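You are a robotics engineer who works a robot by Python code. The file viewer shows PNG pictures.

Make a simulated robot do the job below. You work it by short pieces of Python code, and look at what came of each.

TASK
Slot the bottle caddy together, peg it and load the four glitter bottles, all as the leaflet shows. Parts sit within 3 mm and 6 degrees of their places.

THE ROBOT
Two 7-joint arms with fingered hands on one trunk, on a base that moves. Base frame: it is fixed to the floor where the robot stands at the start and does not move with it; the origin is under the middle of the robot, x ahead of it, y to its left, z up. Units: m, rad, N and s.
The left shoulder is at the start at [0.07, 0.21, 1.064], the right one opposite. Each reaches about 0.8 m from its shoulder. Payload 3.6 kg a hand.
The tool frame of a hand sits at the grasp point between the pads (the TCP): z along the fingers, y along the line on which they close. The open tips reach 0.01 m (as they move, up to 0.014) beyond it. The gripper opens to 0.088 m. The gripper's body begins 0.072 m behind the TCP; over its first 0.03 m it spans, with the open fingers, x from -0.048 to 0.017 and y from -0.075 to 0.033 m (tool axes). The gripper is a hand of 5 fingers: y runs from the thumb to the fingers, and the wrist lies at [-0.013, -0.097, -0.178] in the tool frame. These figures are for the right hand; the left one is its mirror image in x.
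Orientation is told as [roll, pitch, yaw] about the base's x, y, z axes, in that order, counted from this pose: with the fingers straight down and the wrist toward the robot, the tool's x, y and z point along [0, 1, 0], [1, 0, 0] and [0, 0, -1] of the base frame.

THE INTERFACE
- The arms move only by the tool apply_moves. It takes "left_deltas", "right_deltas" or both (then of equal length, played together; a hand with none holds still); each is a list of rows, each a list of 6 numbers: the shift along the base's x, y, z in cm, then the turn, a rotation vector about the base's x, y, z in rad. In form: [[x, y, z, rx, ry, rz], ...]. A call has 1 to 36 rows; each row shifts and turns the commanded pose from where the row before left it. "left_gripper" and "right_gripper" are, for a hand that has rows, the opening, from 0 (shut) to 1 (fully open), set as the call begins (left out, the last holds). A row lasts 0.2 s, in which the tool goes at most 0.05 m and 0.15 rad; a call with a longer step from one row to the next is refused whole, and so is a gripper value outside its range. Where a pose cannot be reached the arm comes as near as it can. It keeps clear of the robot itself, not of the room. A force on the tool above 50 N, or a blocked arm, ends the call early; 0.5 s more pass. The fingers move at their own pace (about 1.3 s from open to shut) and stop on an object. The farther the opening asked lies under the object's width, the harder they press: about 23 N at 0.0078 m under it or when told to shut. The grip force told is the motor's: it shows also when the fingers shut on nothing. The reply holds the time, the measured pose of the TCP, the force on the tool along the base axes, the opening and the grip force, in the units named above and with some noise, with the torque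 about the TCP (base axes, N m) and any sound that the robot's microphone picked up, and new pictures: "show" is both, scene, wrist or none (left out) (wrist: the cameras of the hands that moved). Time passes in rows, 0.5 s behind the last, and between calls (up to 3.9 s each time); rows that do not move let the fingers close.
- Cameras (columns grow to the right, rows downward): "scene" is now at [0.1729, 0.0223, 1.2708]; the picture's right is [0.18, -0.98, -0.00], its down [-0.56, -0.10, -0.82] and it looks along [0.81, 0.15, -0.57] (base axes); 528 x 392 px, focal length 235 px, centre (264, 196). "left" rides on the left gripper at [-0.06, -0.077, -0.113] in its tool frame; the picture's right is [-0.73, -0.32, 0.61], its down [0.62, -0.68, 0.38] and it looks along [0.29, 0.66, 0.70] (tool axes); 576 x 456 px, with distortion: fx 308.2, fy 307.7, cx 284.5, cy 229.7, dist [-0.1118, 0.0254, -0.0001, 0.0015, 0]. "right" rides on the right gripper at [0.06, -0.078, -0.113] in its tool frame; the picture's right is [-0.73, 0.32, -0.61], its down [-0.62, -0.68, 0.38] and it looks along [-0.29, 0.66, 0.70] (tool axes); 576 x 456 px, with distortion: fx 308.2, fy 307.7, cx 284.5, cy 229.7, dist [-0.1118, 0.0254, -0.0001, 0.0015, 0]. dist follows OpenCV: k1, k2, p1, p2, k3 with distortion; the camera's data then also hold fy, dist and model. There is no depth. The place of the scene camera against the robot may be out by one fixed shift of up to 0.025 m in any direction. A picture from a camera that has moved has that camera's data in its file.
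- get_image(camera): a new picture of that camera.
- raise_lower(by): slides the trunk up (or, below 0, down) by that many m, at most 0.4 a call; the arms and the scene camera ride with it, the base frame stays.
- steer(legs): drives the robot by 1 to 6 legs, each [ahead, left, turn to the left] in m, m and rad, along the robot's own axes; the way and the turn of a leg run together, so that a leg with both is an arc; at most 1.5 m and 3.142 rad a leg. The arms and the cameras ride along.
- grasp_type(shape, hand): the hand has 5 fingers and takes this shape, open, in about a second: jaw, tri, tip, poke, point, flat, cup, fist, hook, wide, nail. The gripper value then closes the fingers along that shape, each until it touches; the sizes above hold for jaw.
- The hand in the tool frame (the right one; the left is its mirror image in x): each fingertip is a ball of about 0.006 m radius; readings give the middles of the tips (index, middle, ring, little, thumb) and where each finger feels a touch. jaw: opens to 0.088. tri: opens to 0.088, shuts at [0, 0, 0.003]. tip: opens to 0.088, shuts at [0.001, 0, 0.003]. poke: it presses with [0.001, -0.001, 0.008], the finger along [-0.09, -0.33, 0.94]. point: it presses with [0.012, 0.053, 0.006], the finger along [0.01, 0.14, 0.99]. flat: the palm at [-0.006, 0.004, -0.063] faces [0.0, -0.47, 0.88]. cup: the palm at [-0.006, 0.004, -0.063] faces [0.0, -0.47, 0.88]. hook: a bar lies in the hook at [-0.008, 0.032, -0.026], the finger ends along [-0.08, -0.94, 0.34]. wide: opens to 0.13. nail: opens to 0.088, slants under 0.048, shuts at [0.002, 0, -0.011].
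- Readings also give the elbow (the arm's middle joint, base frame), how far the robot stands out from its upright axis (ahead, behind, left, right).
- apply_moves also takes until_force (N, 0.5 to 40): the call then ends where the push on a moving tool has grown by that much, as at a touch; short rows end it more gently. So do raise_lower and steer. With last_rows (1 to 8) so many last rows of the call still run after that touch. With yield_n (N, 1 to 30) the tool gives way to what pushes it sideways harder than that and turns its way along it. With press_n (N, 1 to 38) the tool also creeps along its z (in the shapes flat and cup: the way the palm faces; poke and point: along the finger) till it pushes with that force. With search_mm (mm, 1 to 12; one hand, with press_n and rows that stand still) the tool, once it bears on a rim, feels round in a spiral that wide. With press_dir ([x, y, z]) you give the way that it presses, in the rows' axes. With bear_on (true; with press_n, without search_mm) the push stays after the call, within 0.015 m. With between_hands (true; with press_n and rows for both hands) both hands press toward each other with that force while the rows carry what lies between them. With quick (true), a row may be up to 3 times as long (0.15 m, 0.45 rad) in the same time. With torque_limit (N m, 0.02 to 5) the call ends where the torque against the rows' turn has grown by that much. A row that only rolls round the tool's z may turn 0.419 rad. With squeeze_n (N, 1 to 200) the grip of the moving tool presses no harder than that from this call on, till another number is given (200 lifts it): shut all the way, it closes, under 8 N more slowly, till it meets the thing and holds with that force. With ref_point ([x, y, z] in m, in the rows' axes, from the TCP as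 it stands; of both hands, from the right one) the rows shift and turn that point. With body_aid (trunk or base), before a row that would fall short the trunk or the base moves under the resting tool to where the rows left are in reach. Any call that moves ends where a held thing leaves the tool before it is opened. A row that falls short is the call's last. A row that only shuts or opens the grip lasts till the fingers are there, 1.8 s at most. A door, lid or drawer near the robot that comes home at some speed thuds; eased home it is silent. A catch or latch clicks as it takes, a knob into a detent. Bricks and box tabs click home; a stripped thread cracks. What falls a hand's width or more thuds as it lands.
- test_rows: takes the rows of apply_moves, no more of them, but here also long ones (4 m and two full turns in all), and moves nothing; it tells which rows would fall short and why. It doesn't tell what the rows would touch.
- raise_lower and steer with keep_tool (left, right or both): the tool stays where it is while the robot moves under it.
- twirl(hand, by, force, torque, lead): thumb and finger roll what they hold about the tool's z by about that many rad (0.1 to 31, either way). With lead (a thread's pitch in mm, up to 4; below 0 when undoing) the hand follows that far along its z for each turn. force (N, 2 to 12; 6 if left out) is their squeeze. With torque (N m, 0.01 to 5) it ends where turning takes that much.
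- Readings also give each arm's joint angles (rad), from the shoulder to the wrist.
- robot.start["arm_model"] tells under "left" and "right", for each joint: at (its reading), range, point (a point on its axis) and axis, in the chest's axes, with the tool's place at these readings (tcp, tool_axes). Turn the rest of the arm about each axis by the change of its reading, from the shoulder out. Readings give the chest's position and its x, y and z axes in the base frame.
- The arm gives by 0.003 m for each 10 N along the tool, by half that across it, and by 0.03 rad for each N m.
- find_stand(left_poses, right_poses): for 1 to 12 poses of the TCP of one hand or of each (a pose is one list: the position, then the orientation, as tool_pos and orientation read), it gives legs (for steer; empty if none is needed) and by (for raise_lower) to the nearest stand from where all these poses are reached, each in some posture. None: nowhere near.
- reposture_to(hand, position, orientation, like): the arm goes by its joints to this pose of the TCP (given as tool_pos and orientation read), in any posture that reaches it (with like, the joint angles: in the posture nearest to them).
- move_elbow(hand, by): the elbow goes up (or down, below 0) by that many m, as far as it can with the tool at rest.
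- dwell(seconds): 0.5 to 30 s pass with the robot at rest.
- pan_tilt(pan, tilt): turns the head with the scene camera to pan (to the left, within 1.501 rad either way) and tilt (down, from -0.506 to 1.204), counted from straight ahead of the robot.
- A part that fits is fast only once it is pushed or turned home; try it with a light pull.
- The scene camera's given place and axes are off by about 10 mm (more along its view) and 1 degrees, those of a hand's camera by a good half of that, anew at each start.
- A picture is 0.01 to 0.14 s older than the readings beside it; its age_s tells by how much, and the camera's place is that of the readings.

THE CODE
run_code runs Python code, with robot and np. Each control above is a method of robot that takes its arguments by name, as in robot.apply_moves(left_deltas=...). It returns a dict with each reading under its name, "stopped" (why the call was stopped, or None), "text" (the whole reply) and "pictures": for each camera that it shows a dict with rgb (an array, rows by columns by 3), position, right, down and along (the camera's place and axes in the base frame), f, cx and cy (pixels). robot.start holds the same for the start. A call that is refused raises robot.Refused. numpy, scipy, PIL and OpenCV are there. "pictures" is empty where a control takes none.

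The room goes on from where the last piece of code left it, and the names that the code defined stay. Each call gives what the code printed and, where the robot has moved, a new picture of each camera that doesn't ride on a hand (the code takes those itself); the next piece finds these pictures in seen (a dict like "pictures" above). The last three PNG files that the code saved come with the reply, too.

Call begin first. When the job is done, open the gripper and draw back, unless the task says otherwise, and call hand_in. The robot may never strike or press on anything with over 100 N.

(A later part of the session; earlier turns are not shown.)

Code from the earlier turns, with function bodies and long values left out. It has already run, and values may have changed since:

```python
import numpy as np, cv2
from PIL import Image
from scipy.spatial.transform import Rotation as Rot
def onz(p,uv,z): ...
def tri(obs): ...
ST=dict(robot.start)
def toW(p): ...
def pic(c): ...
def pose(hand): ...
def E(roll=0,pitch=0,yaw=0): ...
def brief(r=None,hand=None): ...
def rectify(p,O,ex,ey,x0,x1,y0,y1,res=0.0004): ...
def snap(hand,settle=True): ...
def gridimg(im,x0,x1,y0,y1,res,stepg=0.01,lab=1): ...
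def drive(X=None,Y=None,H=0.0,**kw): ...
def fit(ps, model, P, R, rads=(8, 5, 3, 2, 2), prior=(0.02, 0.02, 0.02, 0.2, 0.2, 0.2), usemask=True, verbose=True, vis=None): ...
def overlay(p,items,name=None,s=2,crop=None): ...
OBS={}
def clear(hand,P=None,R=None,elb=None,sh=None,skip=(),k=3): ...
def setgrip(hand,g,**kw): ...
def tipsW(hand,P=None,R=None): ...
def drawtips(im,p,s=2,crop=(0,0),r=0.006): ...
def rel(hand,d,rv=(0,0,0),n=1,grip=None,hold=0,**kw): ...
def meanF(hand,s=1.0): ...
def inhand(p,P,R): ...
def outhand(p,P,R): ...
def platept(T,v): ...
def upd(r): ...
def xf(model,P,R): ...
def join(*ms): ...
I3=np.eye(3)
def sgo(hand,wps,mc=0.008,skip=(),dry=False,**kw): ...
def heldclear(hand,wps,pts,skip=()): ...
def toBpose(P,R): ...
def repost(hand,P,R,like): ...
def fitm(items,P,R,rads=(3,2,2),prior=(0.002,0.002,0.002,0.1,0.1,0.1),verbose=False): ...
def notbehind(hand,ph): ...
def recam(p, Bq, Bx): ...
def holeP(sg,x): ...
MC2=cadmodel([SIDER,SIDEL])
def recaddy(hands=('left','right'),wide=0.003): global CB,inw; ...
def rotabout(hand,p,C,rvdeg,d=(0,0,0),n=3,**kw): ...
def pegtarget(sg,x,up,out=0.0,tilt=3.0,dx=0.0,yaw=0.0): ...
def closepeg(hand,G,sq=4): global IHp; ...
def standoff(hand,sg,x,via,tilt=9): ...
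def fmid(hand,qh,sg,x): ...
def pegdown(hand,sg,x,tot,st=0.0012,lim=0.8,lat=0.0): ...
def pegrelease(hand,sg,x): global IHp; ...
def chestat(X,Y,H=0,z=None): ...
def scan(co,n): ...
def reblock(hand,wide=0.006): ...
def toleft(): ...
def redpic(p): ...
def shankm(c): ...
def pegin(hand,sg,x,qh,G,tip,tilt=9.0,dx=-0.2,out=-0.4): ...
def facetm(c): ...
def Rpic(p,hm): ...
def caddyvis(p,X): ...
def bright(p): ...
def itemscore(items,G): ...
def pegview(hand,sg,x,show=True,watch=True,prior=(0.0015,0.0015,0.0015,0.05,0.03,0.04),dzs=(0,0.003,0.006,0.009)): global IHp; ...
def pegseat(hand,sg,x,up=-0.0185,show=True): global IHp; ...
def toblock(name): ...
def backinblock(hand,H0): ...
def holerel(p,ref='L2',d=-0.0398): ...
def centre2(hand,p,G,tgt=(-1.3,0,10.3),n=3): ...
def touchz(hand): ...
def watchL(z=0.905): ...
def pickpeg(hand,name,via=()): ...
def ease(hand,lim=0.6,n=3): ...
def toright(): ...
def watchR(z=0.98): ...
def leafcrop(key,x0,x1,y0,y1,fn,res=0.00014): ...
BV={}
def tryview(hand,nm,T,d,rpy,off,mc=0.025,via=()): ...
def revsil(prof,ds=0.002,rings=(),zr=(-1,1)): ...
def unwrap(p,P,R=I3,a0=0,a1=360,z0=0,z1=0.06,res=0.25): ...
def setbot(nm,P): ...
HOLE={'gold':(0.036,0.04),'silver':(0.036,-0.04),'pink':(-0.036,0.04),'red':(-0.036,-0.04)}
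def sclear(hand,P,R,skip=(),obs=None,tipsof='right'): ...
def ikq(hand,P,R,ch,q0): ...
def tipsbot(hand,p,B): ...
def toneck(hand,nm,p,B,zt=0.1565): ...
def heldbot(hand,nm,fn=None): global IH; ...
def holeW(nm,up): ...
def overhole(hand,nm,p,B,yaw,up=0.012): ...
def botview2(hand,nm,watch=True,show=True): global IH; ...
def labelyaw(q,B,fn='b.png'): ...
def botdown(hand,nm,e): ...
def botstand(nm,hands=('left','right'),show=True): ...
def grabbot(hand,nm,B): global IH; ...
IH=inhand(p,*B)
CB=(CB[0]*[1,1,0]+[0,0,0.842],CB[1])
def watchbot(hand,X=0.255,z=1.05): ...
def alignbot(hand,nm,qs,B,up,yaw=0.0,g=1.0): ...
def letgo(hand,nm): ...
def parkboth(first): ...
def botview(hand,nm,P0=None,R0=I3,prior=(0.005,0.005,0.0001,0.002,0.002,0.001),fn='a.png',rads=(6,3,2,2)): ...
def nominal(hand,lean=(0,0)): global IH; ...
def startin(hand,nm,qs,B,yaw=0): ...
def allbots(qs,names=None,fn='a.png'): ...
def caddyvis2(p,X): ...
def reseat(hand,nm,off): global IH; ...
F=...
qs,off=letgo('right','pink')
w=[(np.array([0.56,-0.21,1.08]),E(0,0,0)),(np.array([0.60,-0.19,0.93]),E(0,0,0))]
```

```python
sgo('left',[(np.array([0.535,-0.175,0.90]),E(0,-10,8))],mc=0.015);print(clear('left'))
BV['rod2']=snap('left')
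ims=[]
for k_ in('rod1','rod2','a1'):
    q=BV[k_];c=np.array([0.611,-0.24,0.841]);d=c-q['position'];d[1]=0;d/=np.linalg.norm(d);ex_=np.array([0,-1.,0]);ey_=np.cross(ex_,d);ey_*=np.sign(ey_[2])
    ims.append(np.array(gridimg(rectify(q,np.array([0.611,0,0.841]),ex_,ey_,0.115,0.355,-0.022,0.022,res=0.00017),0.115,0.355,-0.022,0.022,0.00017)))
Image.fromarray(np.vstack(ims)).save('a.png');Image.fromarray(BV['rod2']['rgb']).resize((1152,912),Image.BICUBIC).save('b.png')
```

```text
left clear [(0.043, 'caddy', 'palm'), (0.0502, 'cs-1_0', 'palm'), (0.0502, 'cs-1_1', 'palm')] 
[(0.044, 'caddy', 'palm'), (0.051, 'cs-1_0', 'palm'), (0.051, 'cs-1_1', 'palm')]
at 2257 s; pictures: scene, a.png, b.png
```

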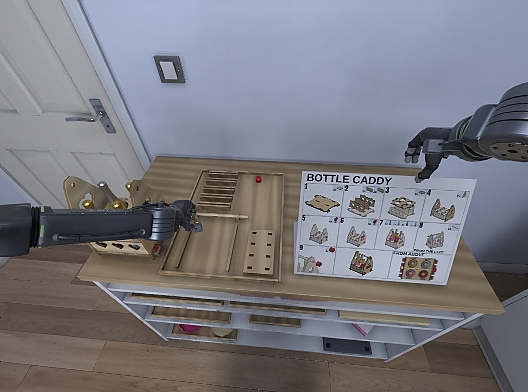

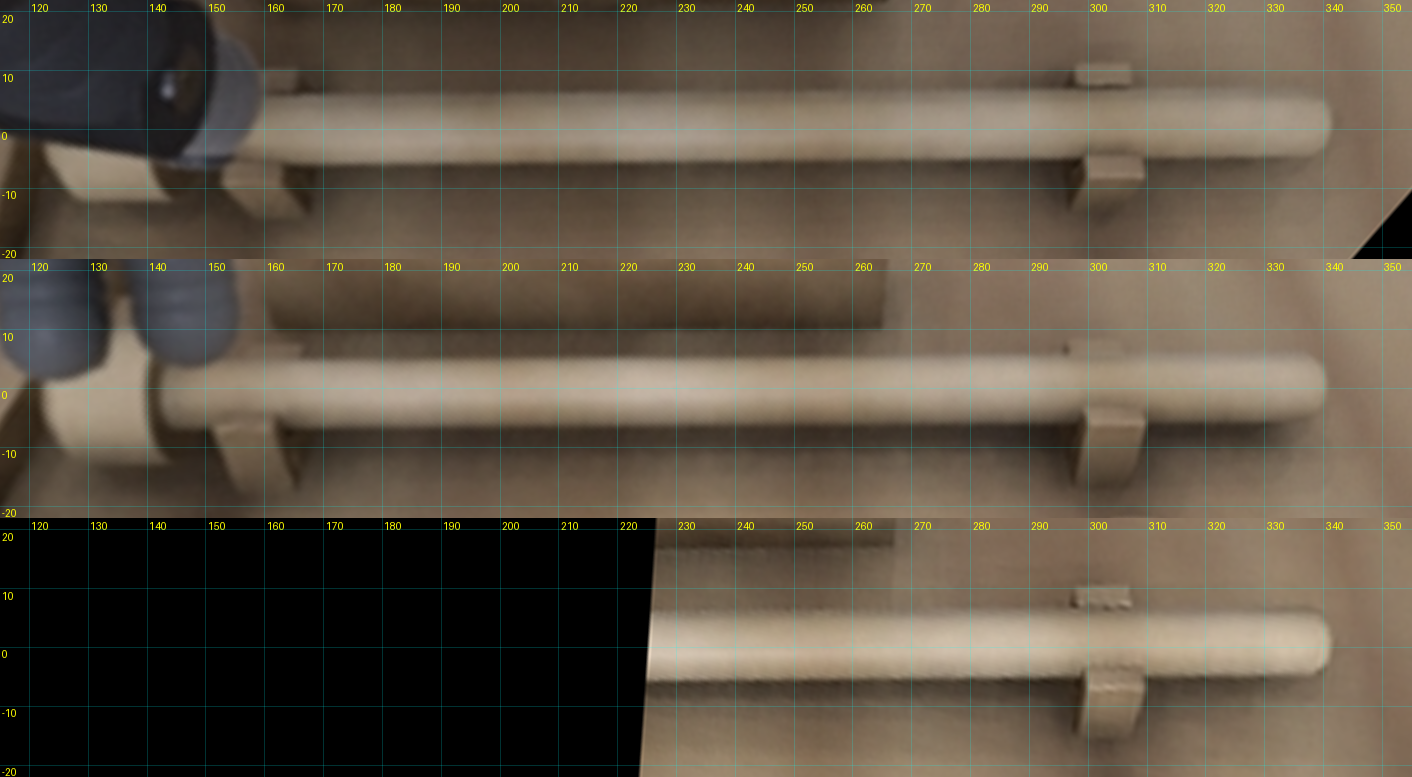

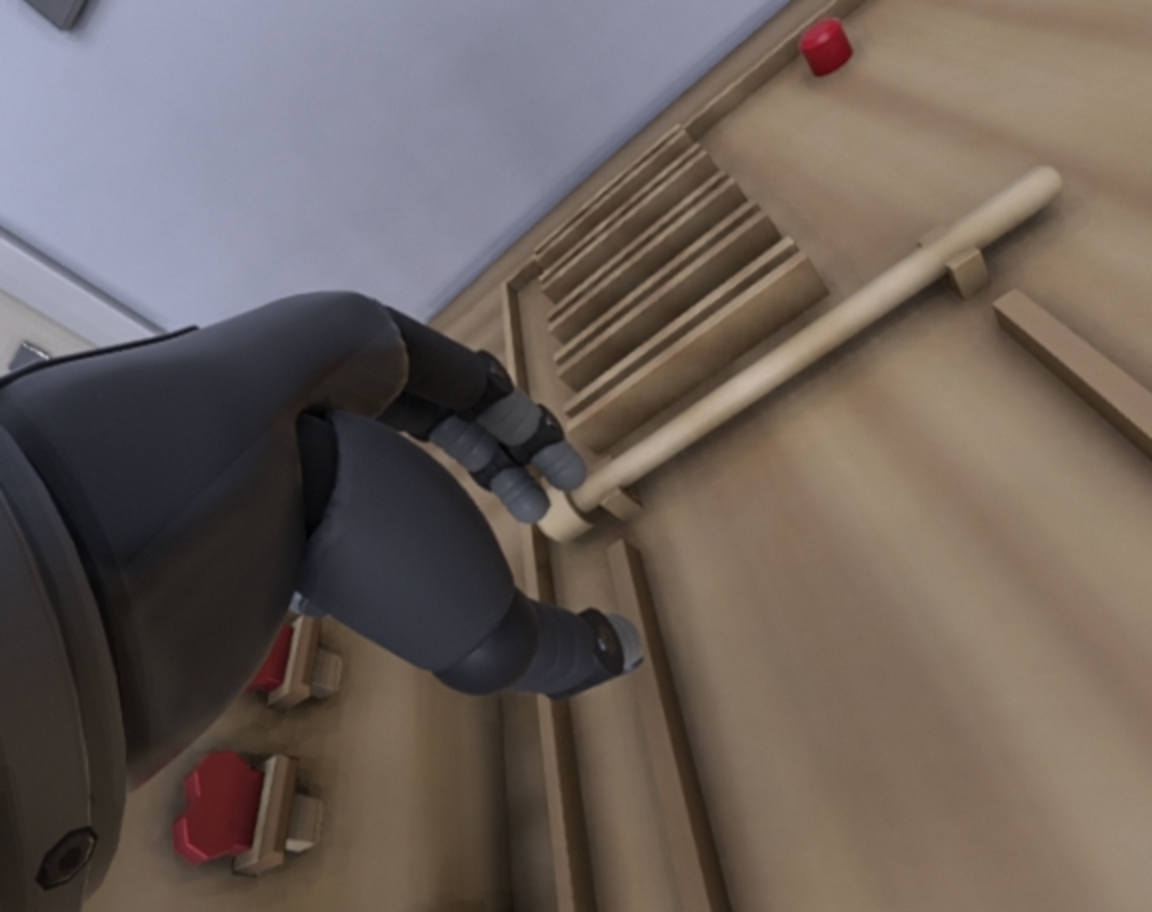

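```python
RPROF=np.array([[0,3.8],[2.5,5.9],[195.9,5.9]])/1000
shaftm=revsil(RPROF,rings=((0.0,0.0038,0,350),),ds=0.002)
headm=revsil(np.array([[196,11.8],[208.5,11.8],[212,8.5]])/1000,rings=((0.196,0.0118,-90,90),),ds=0.002)
rodm=join(shaftm,headm)
RR0=Rot.from_euler('x',-90,degrees=True).as_matrix()  # rod z -> +Y
ROD=fit([BV['rod1'],BV['rod2'],BV['a1'],BV['b1']],shaftm,np.array([0.612,-0.3405,0.841]),RR0,rads=(5,3,2,2),prior=(0.003,0.003,0.003,0.02,0.0001,0.02))
print(ROD[1][:,2],platept(ROD,[0,0,0.196]))
overlay(BV['rod2'],[(rodm,*ROD)],'a.png',4,crop=(250,70,550,290));overlay(BV['rod1'],[(rodm,*ROD)],'b.png',4,crop=(270,140,560,370))
Pg=platept(ROD,[0,0,0.154])+[0,0,0.002];print(Pg,sclear('left',Pg,E(0,0,0),skip=('rod','rodh'),tipsof='left'));print([ (k_,OBS[k_][0].round(3),OBS[k_][1].round(3)) for k_ in OBS if k_[:2] not in('cs',)])
```

```text
fit [ 613.9 -341.   838.1] rpy [-89.92  -0.     0.52] n 622 inl 419 med 0.3
[-0.0092  1.      0.0013] [ 0.6121 -0.145   0.8384]
[ 0.6125 -0.187   0.8403] (10, 'table', 'f0')
[('table', array([ 0.664, -0.454,  0.41 ]), array([0.296, 0.586, 0.41 ])), ('wall', array([1.078, 0.   , 1.25 ]), array([0.122, 2.   , 1.25 ])), ('leaflet', array([ 0.505, -0.709,  0.953]), array([0.21 , 0.148, 0.003])), ('leafstand', array([ 0.55 , -0.705,  0.885]), array([0.05 , 0.145, 0.065])), ('rimL', array([ 0.622, -0.111,  0.83 ]), array([0.228, 0.003, 0.011])), ('rimR', array([ 0.622, -0.458,  0.83 ]), array([0.228, 0.004, 0.011])), ('rimF', array([ 0.398, -0.285,  0.83 ]), array([0.004, 0.177, 0.011])), ('caddy', array([0.517, 0.016, 0.872]), array([0.08 , 0.106, 0.05 ])), ('pegs', array([ 0.49 , -0.4  ,  0.845]), array([0.075, 0.045, 0.02 ])), ('rod', array([ 0.611, -0.24 ,  0.841]), array([0.006, 0.1  , 0.006])), ('rodh', array([ 0.611, -0.136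,  0.841]), array([0.011, 0.009, 0.011])), ('silver', array([ 0.553, -0.024,  0.887]), array([0.025, 0.025, 0.045])), ('silvern', array([ 0.553, -0.024,  0.979]), array([0.011, 0.011, 0.047])), ('gold', array([0.553, 0.056, 0.887]), array([0.025, 0.025, 0.045])), ('goldn', array([0.553, 0.056, 0.979]), array([0.011, 0.011, 0.047])), ('red', array([ 0.481, -0.024,  0.887]), array([0.025, 0.025, 0.045])), ('redn', array([ 0.481, -0.024,  0.979]), array([0.011, 0.011, 0.047])), ('pink', array([0.481, 0.056, 0.887]), array([0.025, 0.025, 0.045])), ('pinkn', array([0.481, 0.056, 0.979]), array([0.011, 0.011, 0.047]))]
at 2257 s; pictures: a.png, b.png
```

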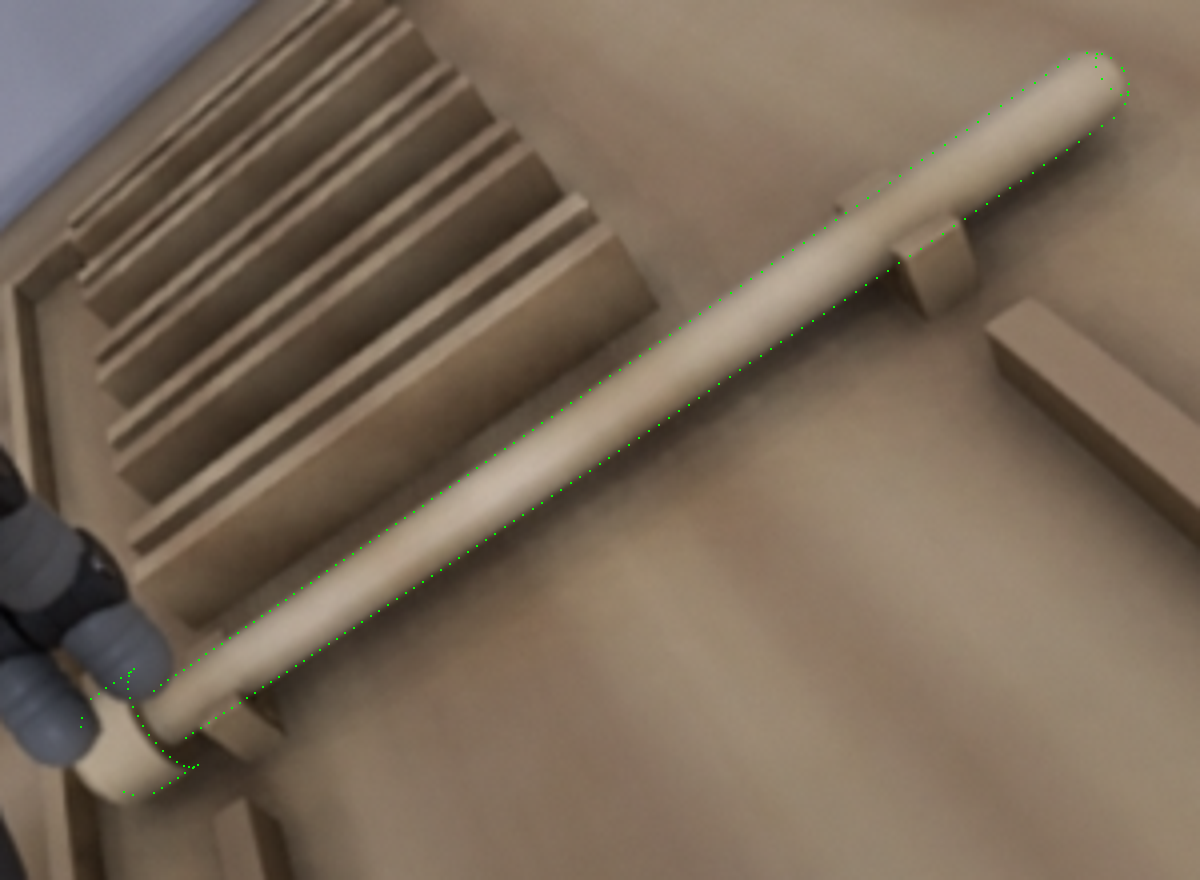

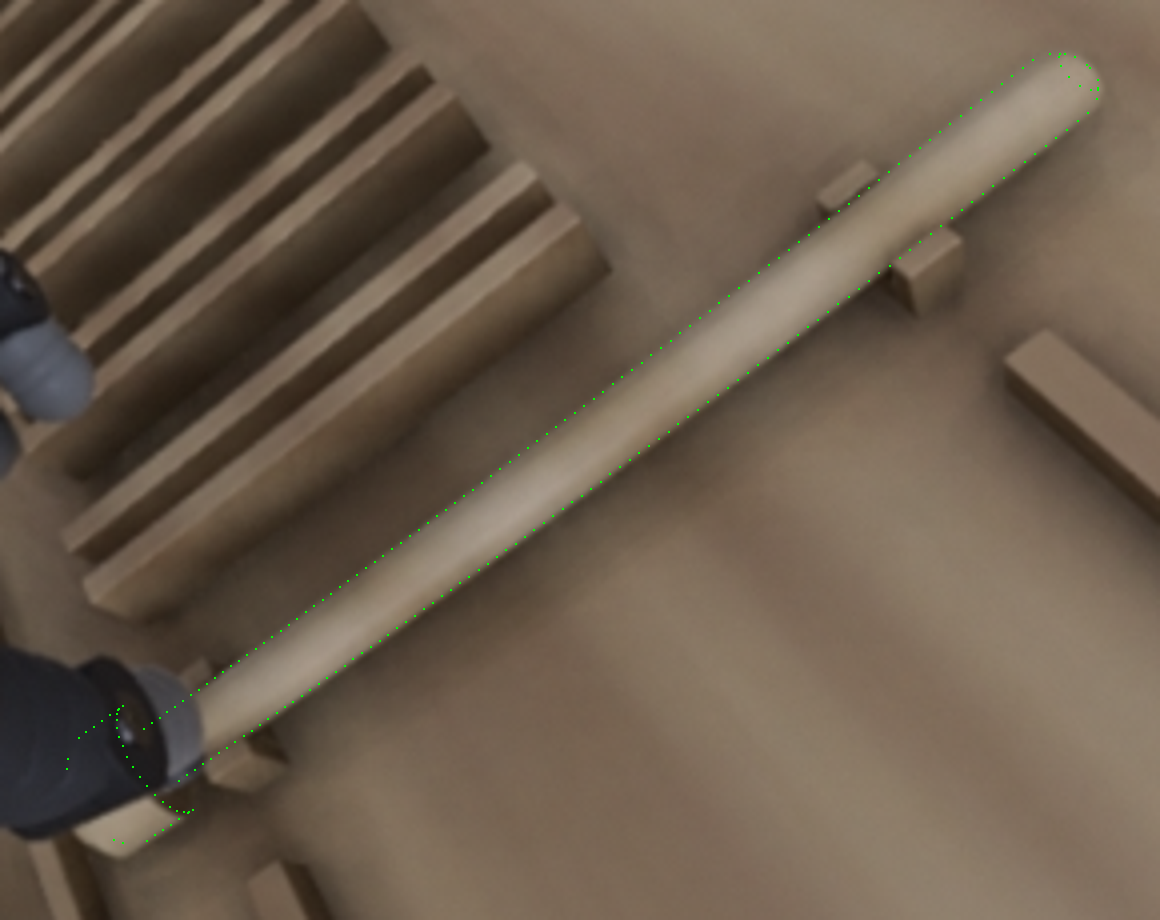

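```python
print('rack foot',onz(BV['rod2'],np.array([658/4+250,303/4+70]),0.825),onz(BV['rod1'],np.array([610/4+270,270/4+140]),0.825),'rack top',tri([(BV['rod2'],np.array([607/4+250,226/4+70])),(BV['rod1'],np.array([580/4+270,220/4+140]))]))
OBS['rack']=(np.array([0.745,-0.212,0.836]),np.array([0.098,0.054,0.011]),I3)
def tipsrod(hand,p,G):
    T=tipsW(hand,p['tP'],p['tR'])[[0,1,4]];z=G[1][:,2];ex_=np.cross(z,[0,0,1.]);ex_/=np.linalg.norm(ex_);ez=np.cross(ex_,z)
    return np.c_[(T-G[0])@ex_,(T-G[0])@z,(T-G[0])@ez]*1000   # [across(+X), along from tip, up]
Rg=E(0,0,0.5);Pg=platept(ROD,[0,0,0.154])+[0,0,0.0025]
sgo('left',[(Pg+[-0.01,0,0.06],Rg),(Pg+[0,0,0.025],Rg)],mc=0.004,grip=0.24)
p=snap('left');print(ST['left_finger_gap'],clear('left'),clear('left',*[Pg,Rg],elb=toW(ST['left_elbow'])-[0,0,0.012]))
G=fit([p],shaftm,*ROD,rads=(5,3,2,2),prior=(0.003,0.003,0.0003,0.001,0.0001,0.01));print(tipsrod('left',p,G).round(1))
drawtips(overlay(bright(p),[(rodm,*G)],s=2),p,s=2,crop=(0,0)).save('a.png')
```

```text
rack foot [ 0.6468 -0.2681  0.825 ] [ 0.6457 -0.2681  0.825 ] rack top (array([ 0.6417, -0.2673,  0.8512]), [0.5, 0.5])
left clear [(0.0117, 'rack', 'f0'), (0.0172, 'rod', 'f4'), (0.0321, 'rodh', 'f1')] 
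0.02 [(0.037, 'cs-1_3', 'fore'), (0.038, 'rod', 'palm'), (0.038, 'rodh', 'palm')] [(0.013, 'rod', 'palm'), (0.016, 'rodh', 'palm'), (0.024, 'rack', 'palm')]
fit [ 613.4 -341.1  838.2] rpy [-89.92  -0.     0.55] n 159 inl 153 med 0.14
[[ 17.5 147.1  23.8]
 [ 17.6 161.4  24.6]
 [-15.4 155.5  23.8]]
at 2260 s; pictures: scene, a.png
```

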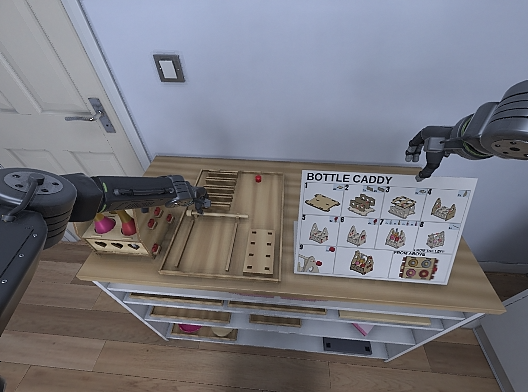

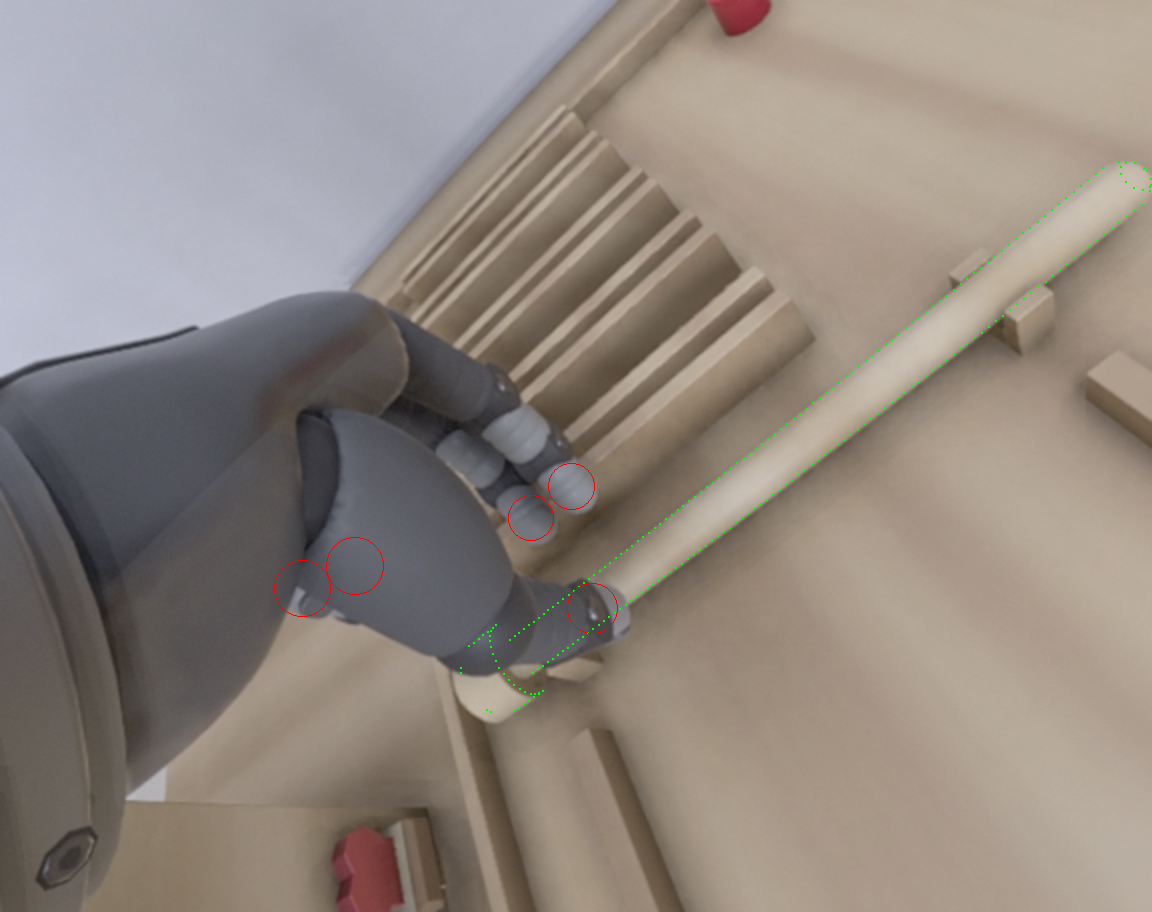

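```python
def torod(hand,G,along,up=-0.3,fitG=True,n=3,prior=(0.003,0.003,0.0002,0.001,0.0001,0.01)):
    for i in range(n+1):
        p=snap(hand)
        if fitG:G=fit([p],shaftm,*G,rads=(4,3,2,2),prior=prior,verbose=False)
        t=tipsrod(hand,p,G);c=(t[0]+t[1])/4+t[2]/2;d=(np.array([0,along,up])-c)/1000;print('  ',t.round(1).tolist(),G[0].round(4))
        if i==n or (i and abs(d[0])<0.0008 and abs(d[2])<0.0005):break
        if i==0: rel(hand,d*[1,1,0],n=2);r=rel(hand,d*[0,0,1]+[0,0,0.001],n=10,until_force=2.5)
        else: r=rel(hand,d*0.8,n=2,hold=1)
        if r['stopped']:break
    drawtips(overlay(bright(p),[(rodm,*G)],s=4,crop=(190,190,440,400)),p,s=4,crop=(190,190)).save('a.png');return p,G
p,G=torod('left',G,153.0);print(meanF('left',0.7).round(2),ST.get('left_touch'),clear('left',skip=('rod','rodh')))
```

```text
[[17.5, 147.1, 23.9], [17.6, 161.4, 24.7], [-15.4, 155.6, 23.9]] [ 0.6134 -0.341   0.8383]
  stop: stopped in row 10 (left hand): the force on the tool changed by as much as was asked; the commanded pose now lies on the row's line, as far along as the tool got
[-0.7  -0.18  0.67] [None, [0.0071, 0.0333, 0.0], None, None, None] [(0.03, 'rack', 'palm'), (0.039, 'cs-1_3', 'fore'), (0.043, 'cs-1_2', 'fore')]
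at 2264 s; pictures: scene, a.png
```

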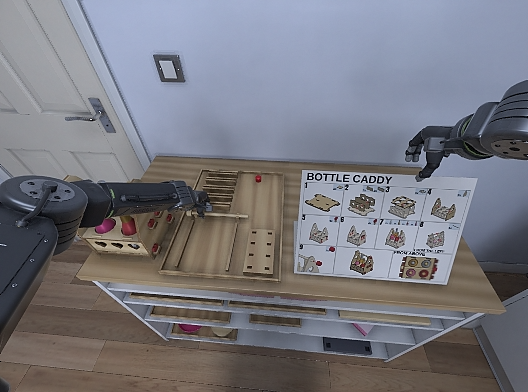

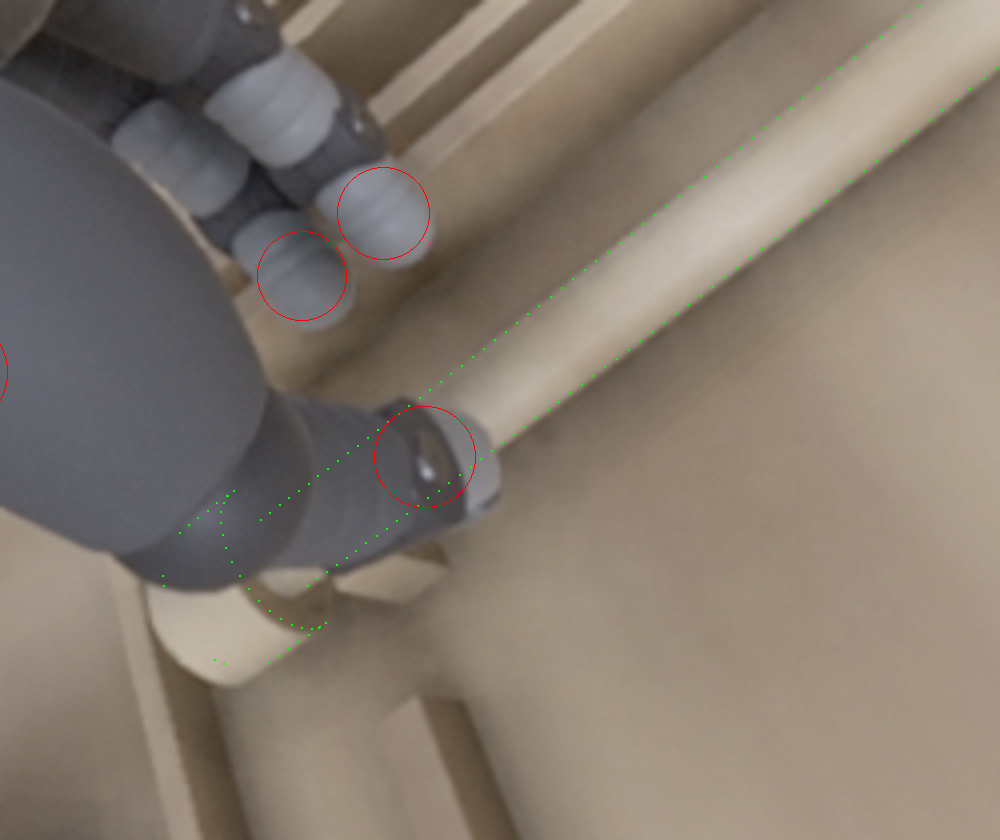

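```python
p=snap('left');G=fit([p],shaftm,*G,rads=(4,3,2,2),prior=(0.003,0.0001,0.0002,0.001,0.0001,0.01));print(tipsrod('left',p,G).round(1),p['tP'],p['tP']+p['tR']@[0.0071,0.0333,0.0])
r=rel('left',np.array([0,0,0.004]),n=2);print(ST.get('left_touch'))
drawtips(overlay(bright(p),[(rodm,*G)],s=2),p,s=2,crop=(0,0)).save('a.png')
```

```text
fit [ 613.2 -341.   838.4] rpy [-89.91  -0.     0.67] n 157 inl 152 med 0.14
[[ 16.8 145.5   5.8]
 [ 17.9 159.9   4.7]
 [-17.4 153.9   6. ]] [ 0.612  -0.1879  0.8477] [ 0.6453 -0.1807  0.8478]
None
at 2266 s; pictures: scene, a.png
```

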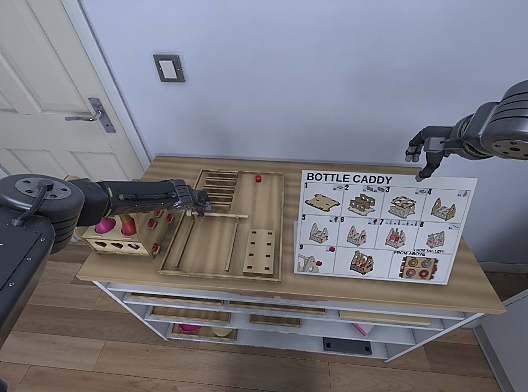

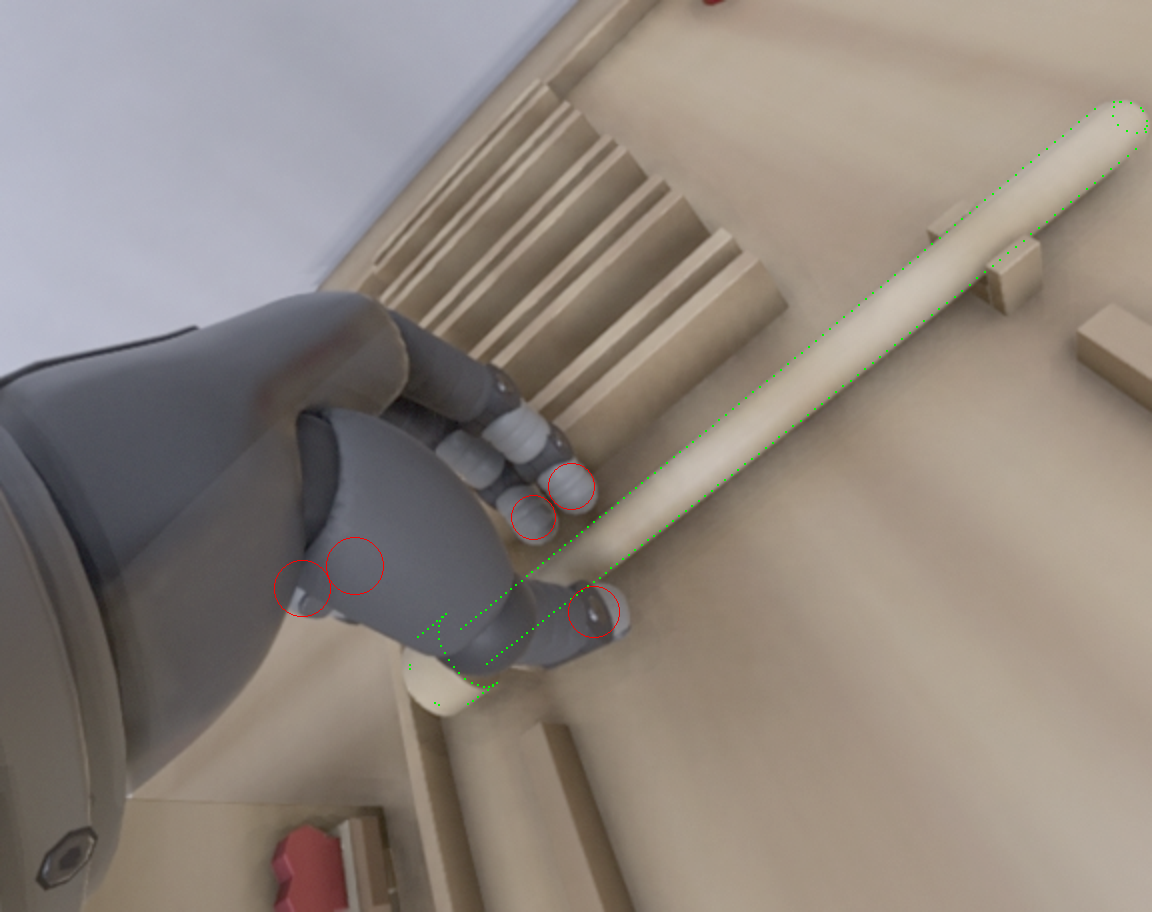

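```python
PL,RL=pose('left');Rg=E(0,-14,0.6)
c0=platept(G,[0,0,0.152])+[0,0,0.014];Pn=c0-Rg@np.array([0,0,0.003])
print(clear('left',Pn-[0,0,0.014],Rg,elb=toW(ST['left_elbow'])-[0.03,0,0.03],skip=('rod','rodh')))
sgo('left',[(Pn,Rg)],mc=-0.01,skip=('rod','rodh','rack'),grip=0.195,step=0.005,rstep=0.05);print(ST['left_finger_gap'],clear('left',skip=('rod','rodh')))
p,G=torod('left',G,152.0,prior=(0.003,0.001,0.0002,0.001,0.0001,0.01));print(meanF('left',0.7).round(2),ST.get('left_touch'),clear('left',skip=('rod','rodh')))
```

```text
[(0.033, 'rack', 'palm'), (0.04, 'table', 'palm'), (0.046, 'cs-1_2', 'fore')]
left clear [(0.0221, 'table', 'f4'), (0.0491, 'caddy', 'palm'), (0.05, 'cs-1_2', 'wrist')] 
0.0167 [(0.041, 'cs-1_2', 'fore'), (0.045, 'rack', 'palm'), (0.048, 'cs-1_1', 'fore')]
   [[12.7, 145.0, 18.3], [12.3, 159.1, 18.6], [-17.0, 151.8, 12.0]] [ 0.6142 -0.342   0.8384]
   [[15.2, 146.0, 2.9], [14.8, 160.1, 3.3], [-14.5, 152.8, -3.3]] [ 0.614  -0.3418  0.8383]
[-0.48  0.18 -0.25] None [(0.032, 'rack', 'palm'), (0.039, 'cs-1_2', 'fore'), (0.04, 'table', 'palm')]
at 2272 s; pictures: scene, a.png
```

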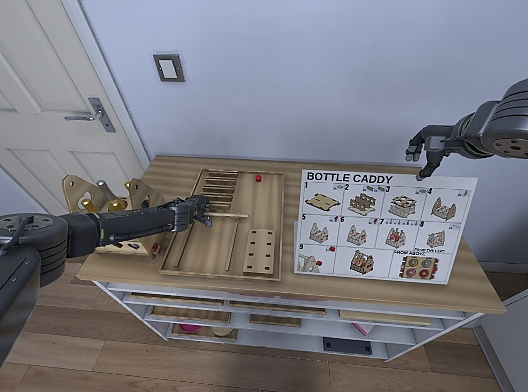

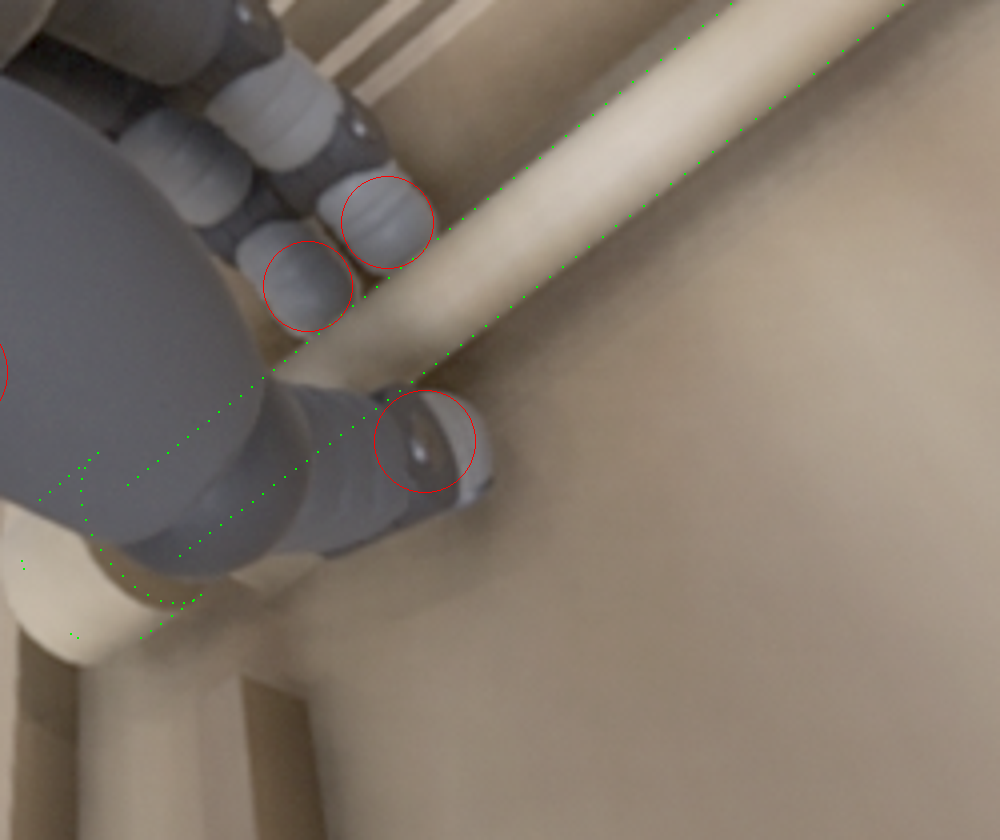

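```python
def touch3(hand):
    t=ST.get(hand+'_touch');T_=ST[hand+'_fingertips']
    return [None if (t is None or t[i] is None) else round((t[i][2]-T_[i][2])*1000,1) for i in(0,1,4)]
def heldrod(hand,fn=None):
    global IH
    p=snap(hand);G=outhand(p,*IH);m=xf(shaftm,np.array([0,0,-GA]),I3)
    P,R=fit([p],m,platept(G,[0,0,GA]),G[1],rads=(6,3,2,2),prior=(0.0007,0.002,0.0007,0.05,0.0001,0.05),verbose=False);G=(P-R[:,2]*GA,R);IH=inhand(p,*G)
    print('  tip',(G[0]*1000).round(1),'dir(deg; tip toward X, up)',np.degrees(-R[[0,2],2]).round(2),'tips',tipsrod(hand,p,G).round(1).tolist(),'gap',ST[hand+'_finger_gap'],'gf',ST[hand+'_gripper_force'],touch3(hand))
    if fn:drawtips(overlay(bright(p),[(rodm,*G)],s=2),p,s=2,crop=(0,0)).save(fn)
    return p,G
GA=0.153
setgrip('left',0.0,squeeze_n=5);print(meanF('left',0.6).round(2),touch3('left'));setgrip('left',0.0,squeeze_n=9);print(meanF('left',0.6).round(2),touch3('left'),ST.get('left_touch'))
p=snap('left');IH=inhand(p,*G);p,G=heldrod('left')
r=rel('left',np.array([0,0,0.006]),n=4,until_force=3);p,G=heldrod('left','a.png')
for i in range(3):upd(robot.dwell(seconds=4));p,G=heldrod('left','b.png')
```

```text
[ 0.65 -0.11  0.25] [-1.5, -1.2, -1.6]
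[0.26 0.07 0.18] [-0.9, -1.2, -0.4] [[-0.0083, 0.0062, 0.0022], [0.0067, 0.006, 0.0025], None, None, [0.0002, -0.0057, 0.0028]]
  tip [ 612.8 -341.7  841. ] dir(deg; tip toward X, up) [-0.    0.81] tips [[8.7, 144.9, 1.9], [9.0, 159.3, 1.6], [-9.6, 153.5, -2.6]] gap 0.0057 gf 9.5 [-0.7, -0.3, -0.8]
  tip [ 613.2 -341.6  845.1] dir(deg; tip toward X, up) [-0.14 -0.21] tips [[9.8, 144.5, 0.9], [8.6, 160.5, 1.7], [-9.5, 153.4, -2.6]] gap 0.0047 gf 9.4 [-1.6, 0.3, -1.3]
  tip [ 612.2 -340.3  846.4] dir(deg; tip toward X, up) [-0.43  0.29] tips [[9.0, 144.4, 1.3], [9.5, 158.4, 1.4], [-9.3, 152.0, -2.6]] gap 0.0042 gf 8.9 [-1.0, -0.6, -0.9]
  tip [ 611.8 -339.9  846.7] dir(deg; tip toward X, up) [-0.51  0.36] tips [[9.1, 144.1, 1.2], [9.6, 158.0, 1.3], [-9.2, 151.7, -2.7]] gap 0.0042 gf 8.6 [-1.3, 0.0, -1.1]
  tip [ 611.7 -339.8  846.8] dir(deg; tip toward X, up) [-0.53  0.39] tips [[9.2, 144.0, 1.1], [9.7, 157.9, 1.3], [-9.1, 151.6, -2.8]] gap 0.0042 gf 9.0 [0.0, -0.9, -1.5]
at 2291 s; pictures: scene, a.png, b.png
```

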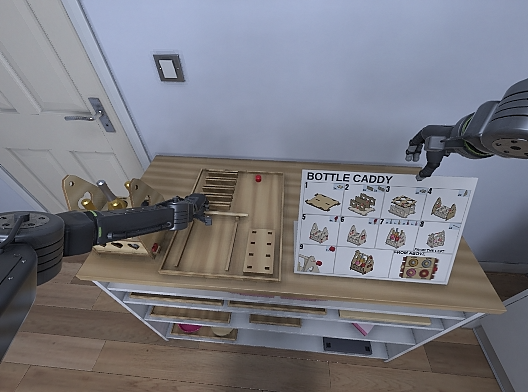

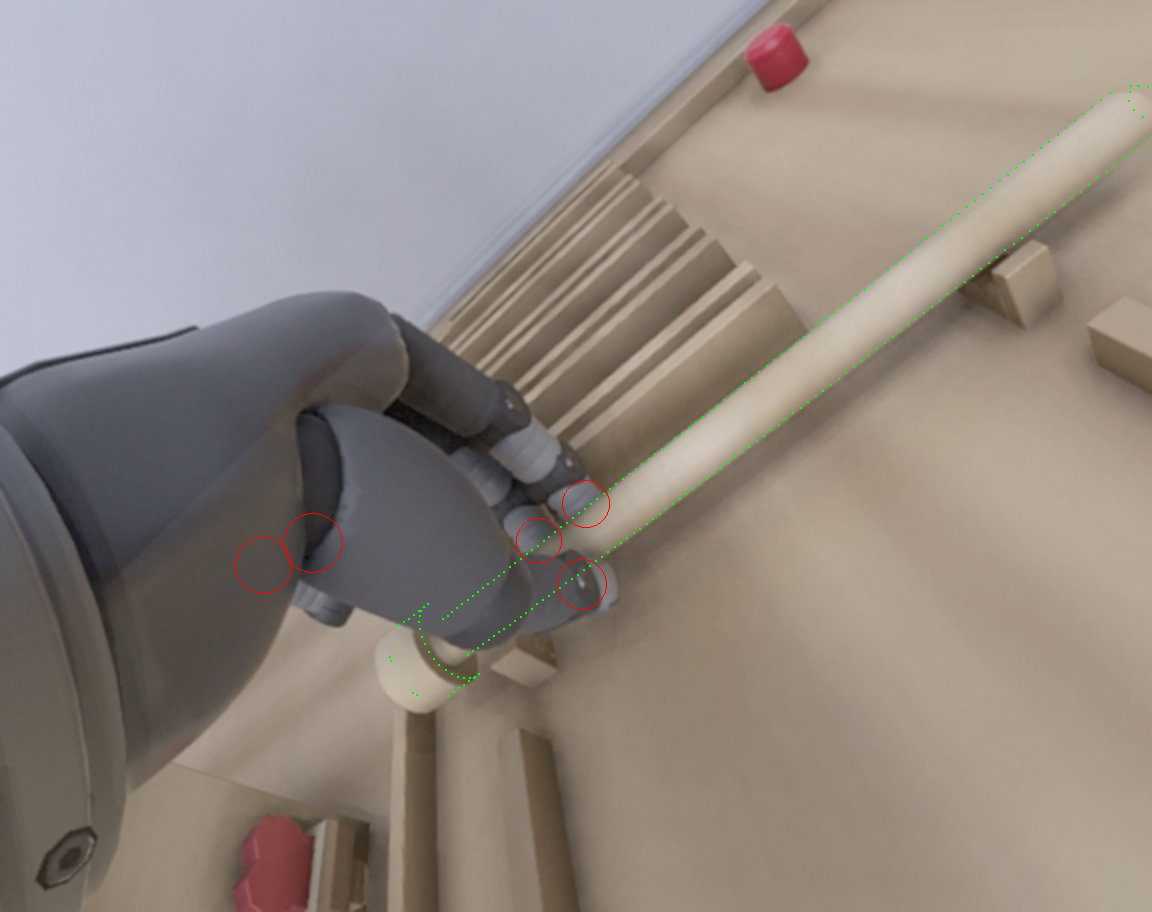

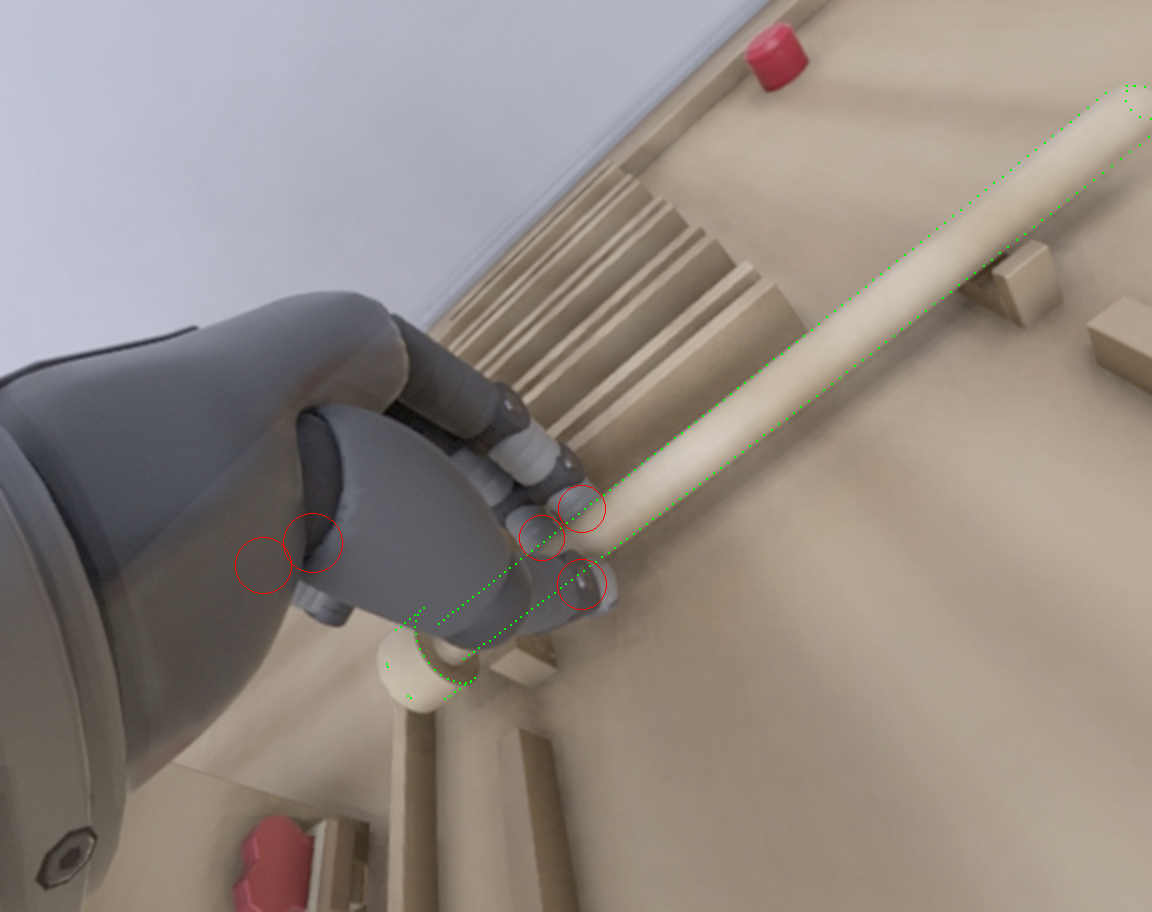

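```python
RP=np.array([[0.012*np.cos(a)*s,0.012*np.sin(a)*s,z] for a in np.radians(range(0,360,45)) for z,s in [(z_,0.5) for z_ in np.arange(0,0.196,0.012)]+[(0.196,1),(0.212,1)]])
del OBS['rod'],OBS['rodh']
PL,RL=pose('left');w=[(PL+[0,-0.003,0.05],RL),(np.array([0.575,-0.20,1.0]),RL),(np.array([0.56,-0.20,1.125]),RL)]
print(heldclear('left',w,RP));sgo('left',w,mc=0.003,step=0.025,skip=('rack',));p,G=heldrod('left');print(ST['left_joint angles'],clear('left'))
drive(-0.09,0.04);p,G=heldrod('left','a.png');brief()
```

```text
[(0.0135, 'rimL'), (0.0218, 'table'), (0.0265, 'rack')]
left clear [(0.0245, 'table', 'f4'), (0.0485, 'caddy', 'palm'), (0.0502, 'cs-1_2', 'wrist')] 
  tip [ 548.  -352.2 1132.3] dir(deg; tip toward X, up) [-4.79  3.61] tips [[9.9, 144.7, 0.8], [9.3, 158.5, 1.7], [-8.9, 151.1, -2.7]] gap 0.0038 gf 9.3 [0.3, -0.6, -1.4]
[1.737, 1.075, -1.815, 1.911, 0.812, -0.949, 1.171] [(0.12, 'cs-1_3', 'palm'), (0.148, 'cs-1_2', 'palm'), (0.18, 'silvern', 'palm')]
base [-0.0964  0.0389 -0.0142] None
  tip [ 496.8  146.4 1130.5] dir(deg; tip toward X, up) [-3.85  2.95] tips [[5.4, 144.0, 1.7], [2.7, 158.4, 2.8], [-2.4, 150.3, 3.1]] gap 0.005 gf 9.1 [None, None, None]
left p [0.5061 0.2971 1.1254] rpy [ -0.4 -13.8   1.1] F [-0.7  0.1 -0.2] T [-0.   -0.04  0.02] gap 0.005 gf 9.1
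right p [ 0.4505 -0.2113  1.1697] rpy [-0.3 -7.7 -0.6] F [-0.1  0.5  0.1] T [ 0.01 -0.02 -0.02] gap 0.0369 gf 0.1
at 2301 s; pictures: scene, a.png
```

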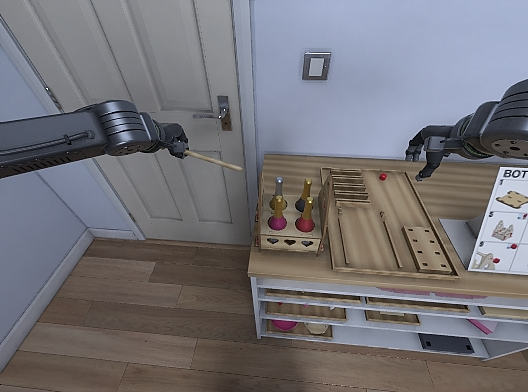

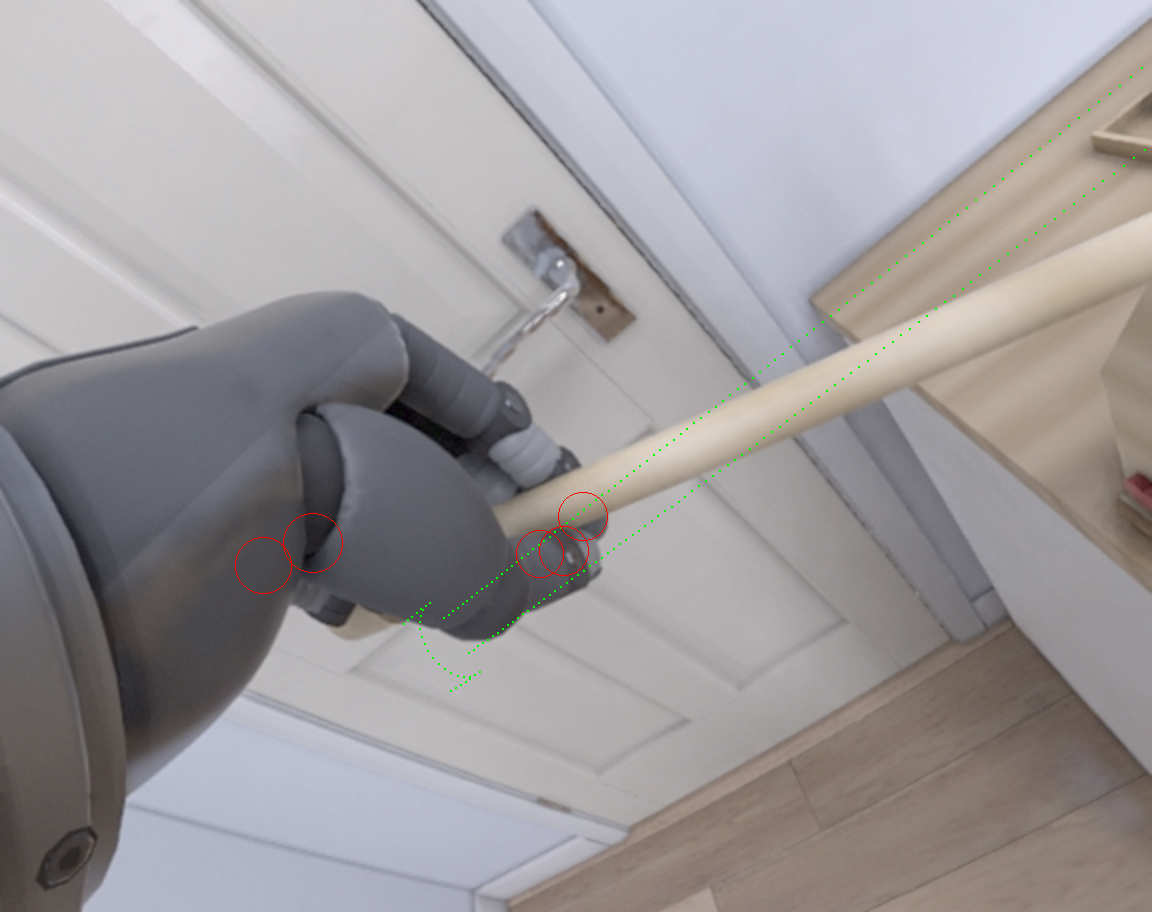

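```python
p=snap('left');s_=pic('scene');print(np.array(ST['left_fingertips'])*1000,ST.get('left_touch'))
Image.fromarray(s_['rgb'].astype(np.uint8)).crop((140,110,280,200)).resize((1120,720),Image.BICUBIC).save('a.png')
Image.fromarray(bright(p)['rgb'].astype(np.uint8)).crop((120,90,576,360)).resize((1368,810),Image.BICUBIC).save('b.png')
```

```text
[[ -7.5   4.7   1.7]
 [  7.1   3.4   0.9]
 [ 21.   -4.5 -55.6]
 [ 31.5  -3.9 -59.7]
 [ -0.5  -2.   -1.1]] None
at 2301 s; pictures: scene, a.png, b.png
```

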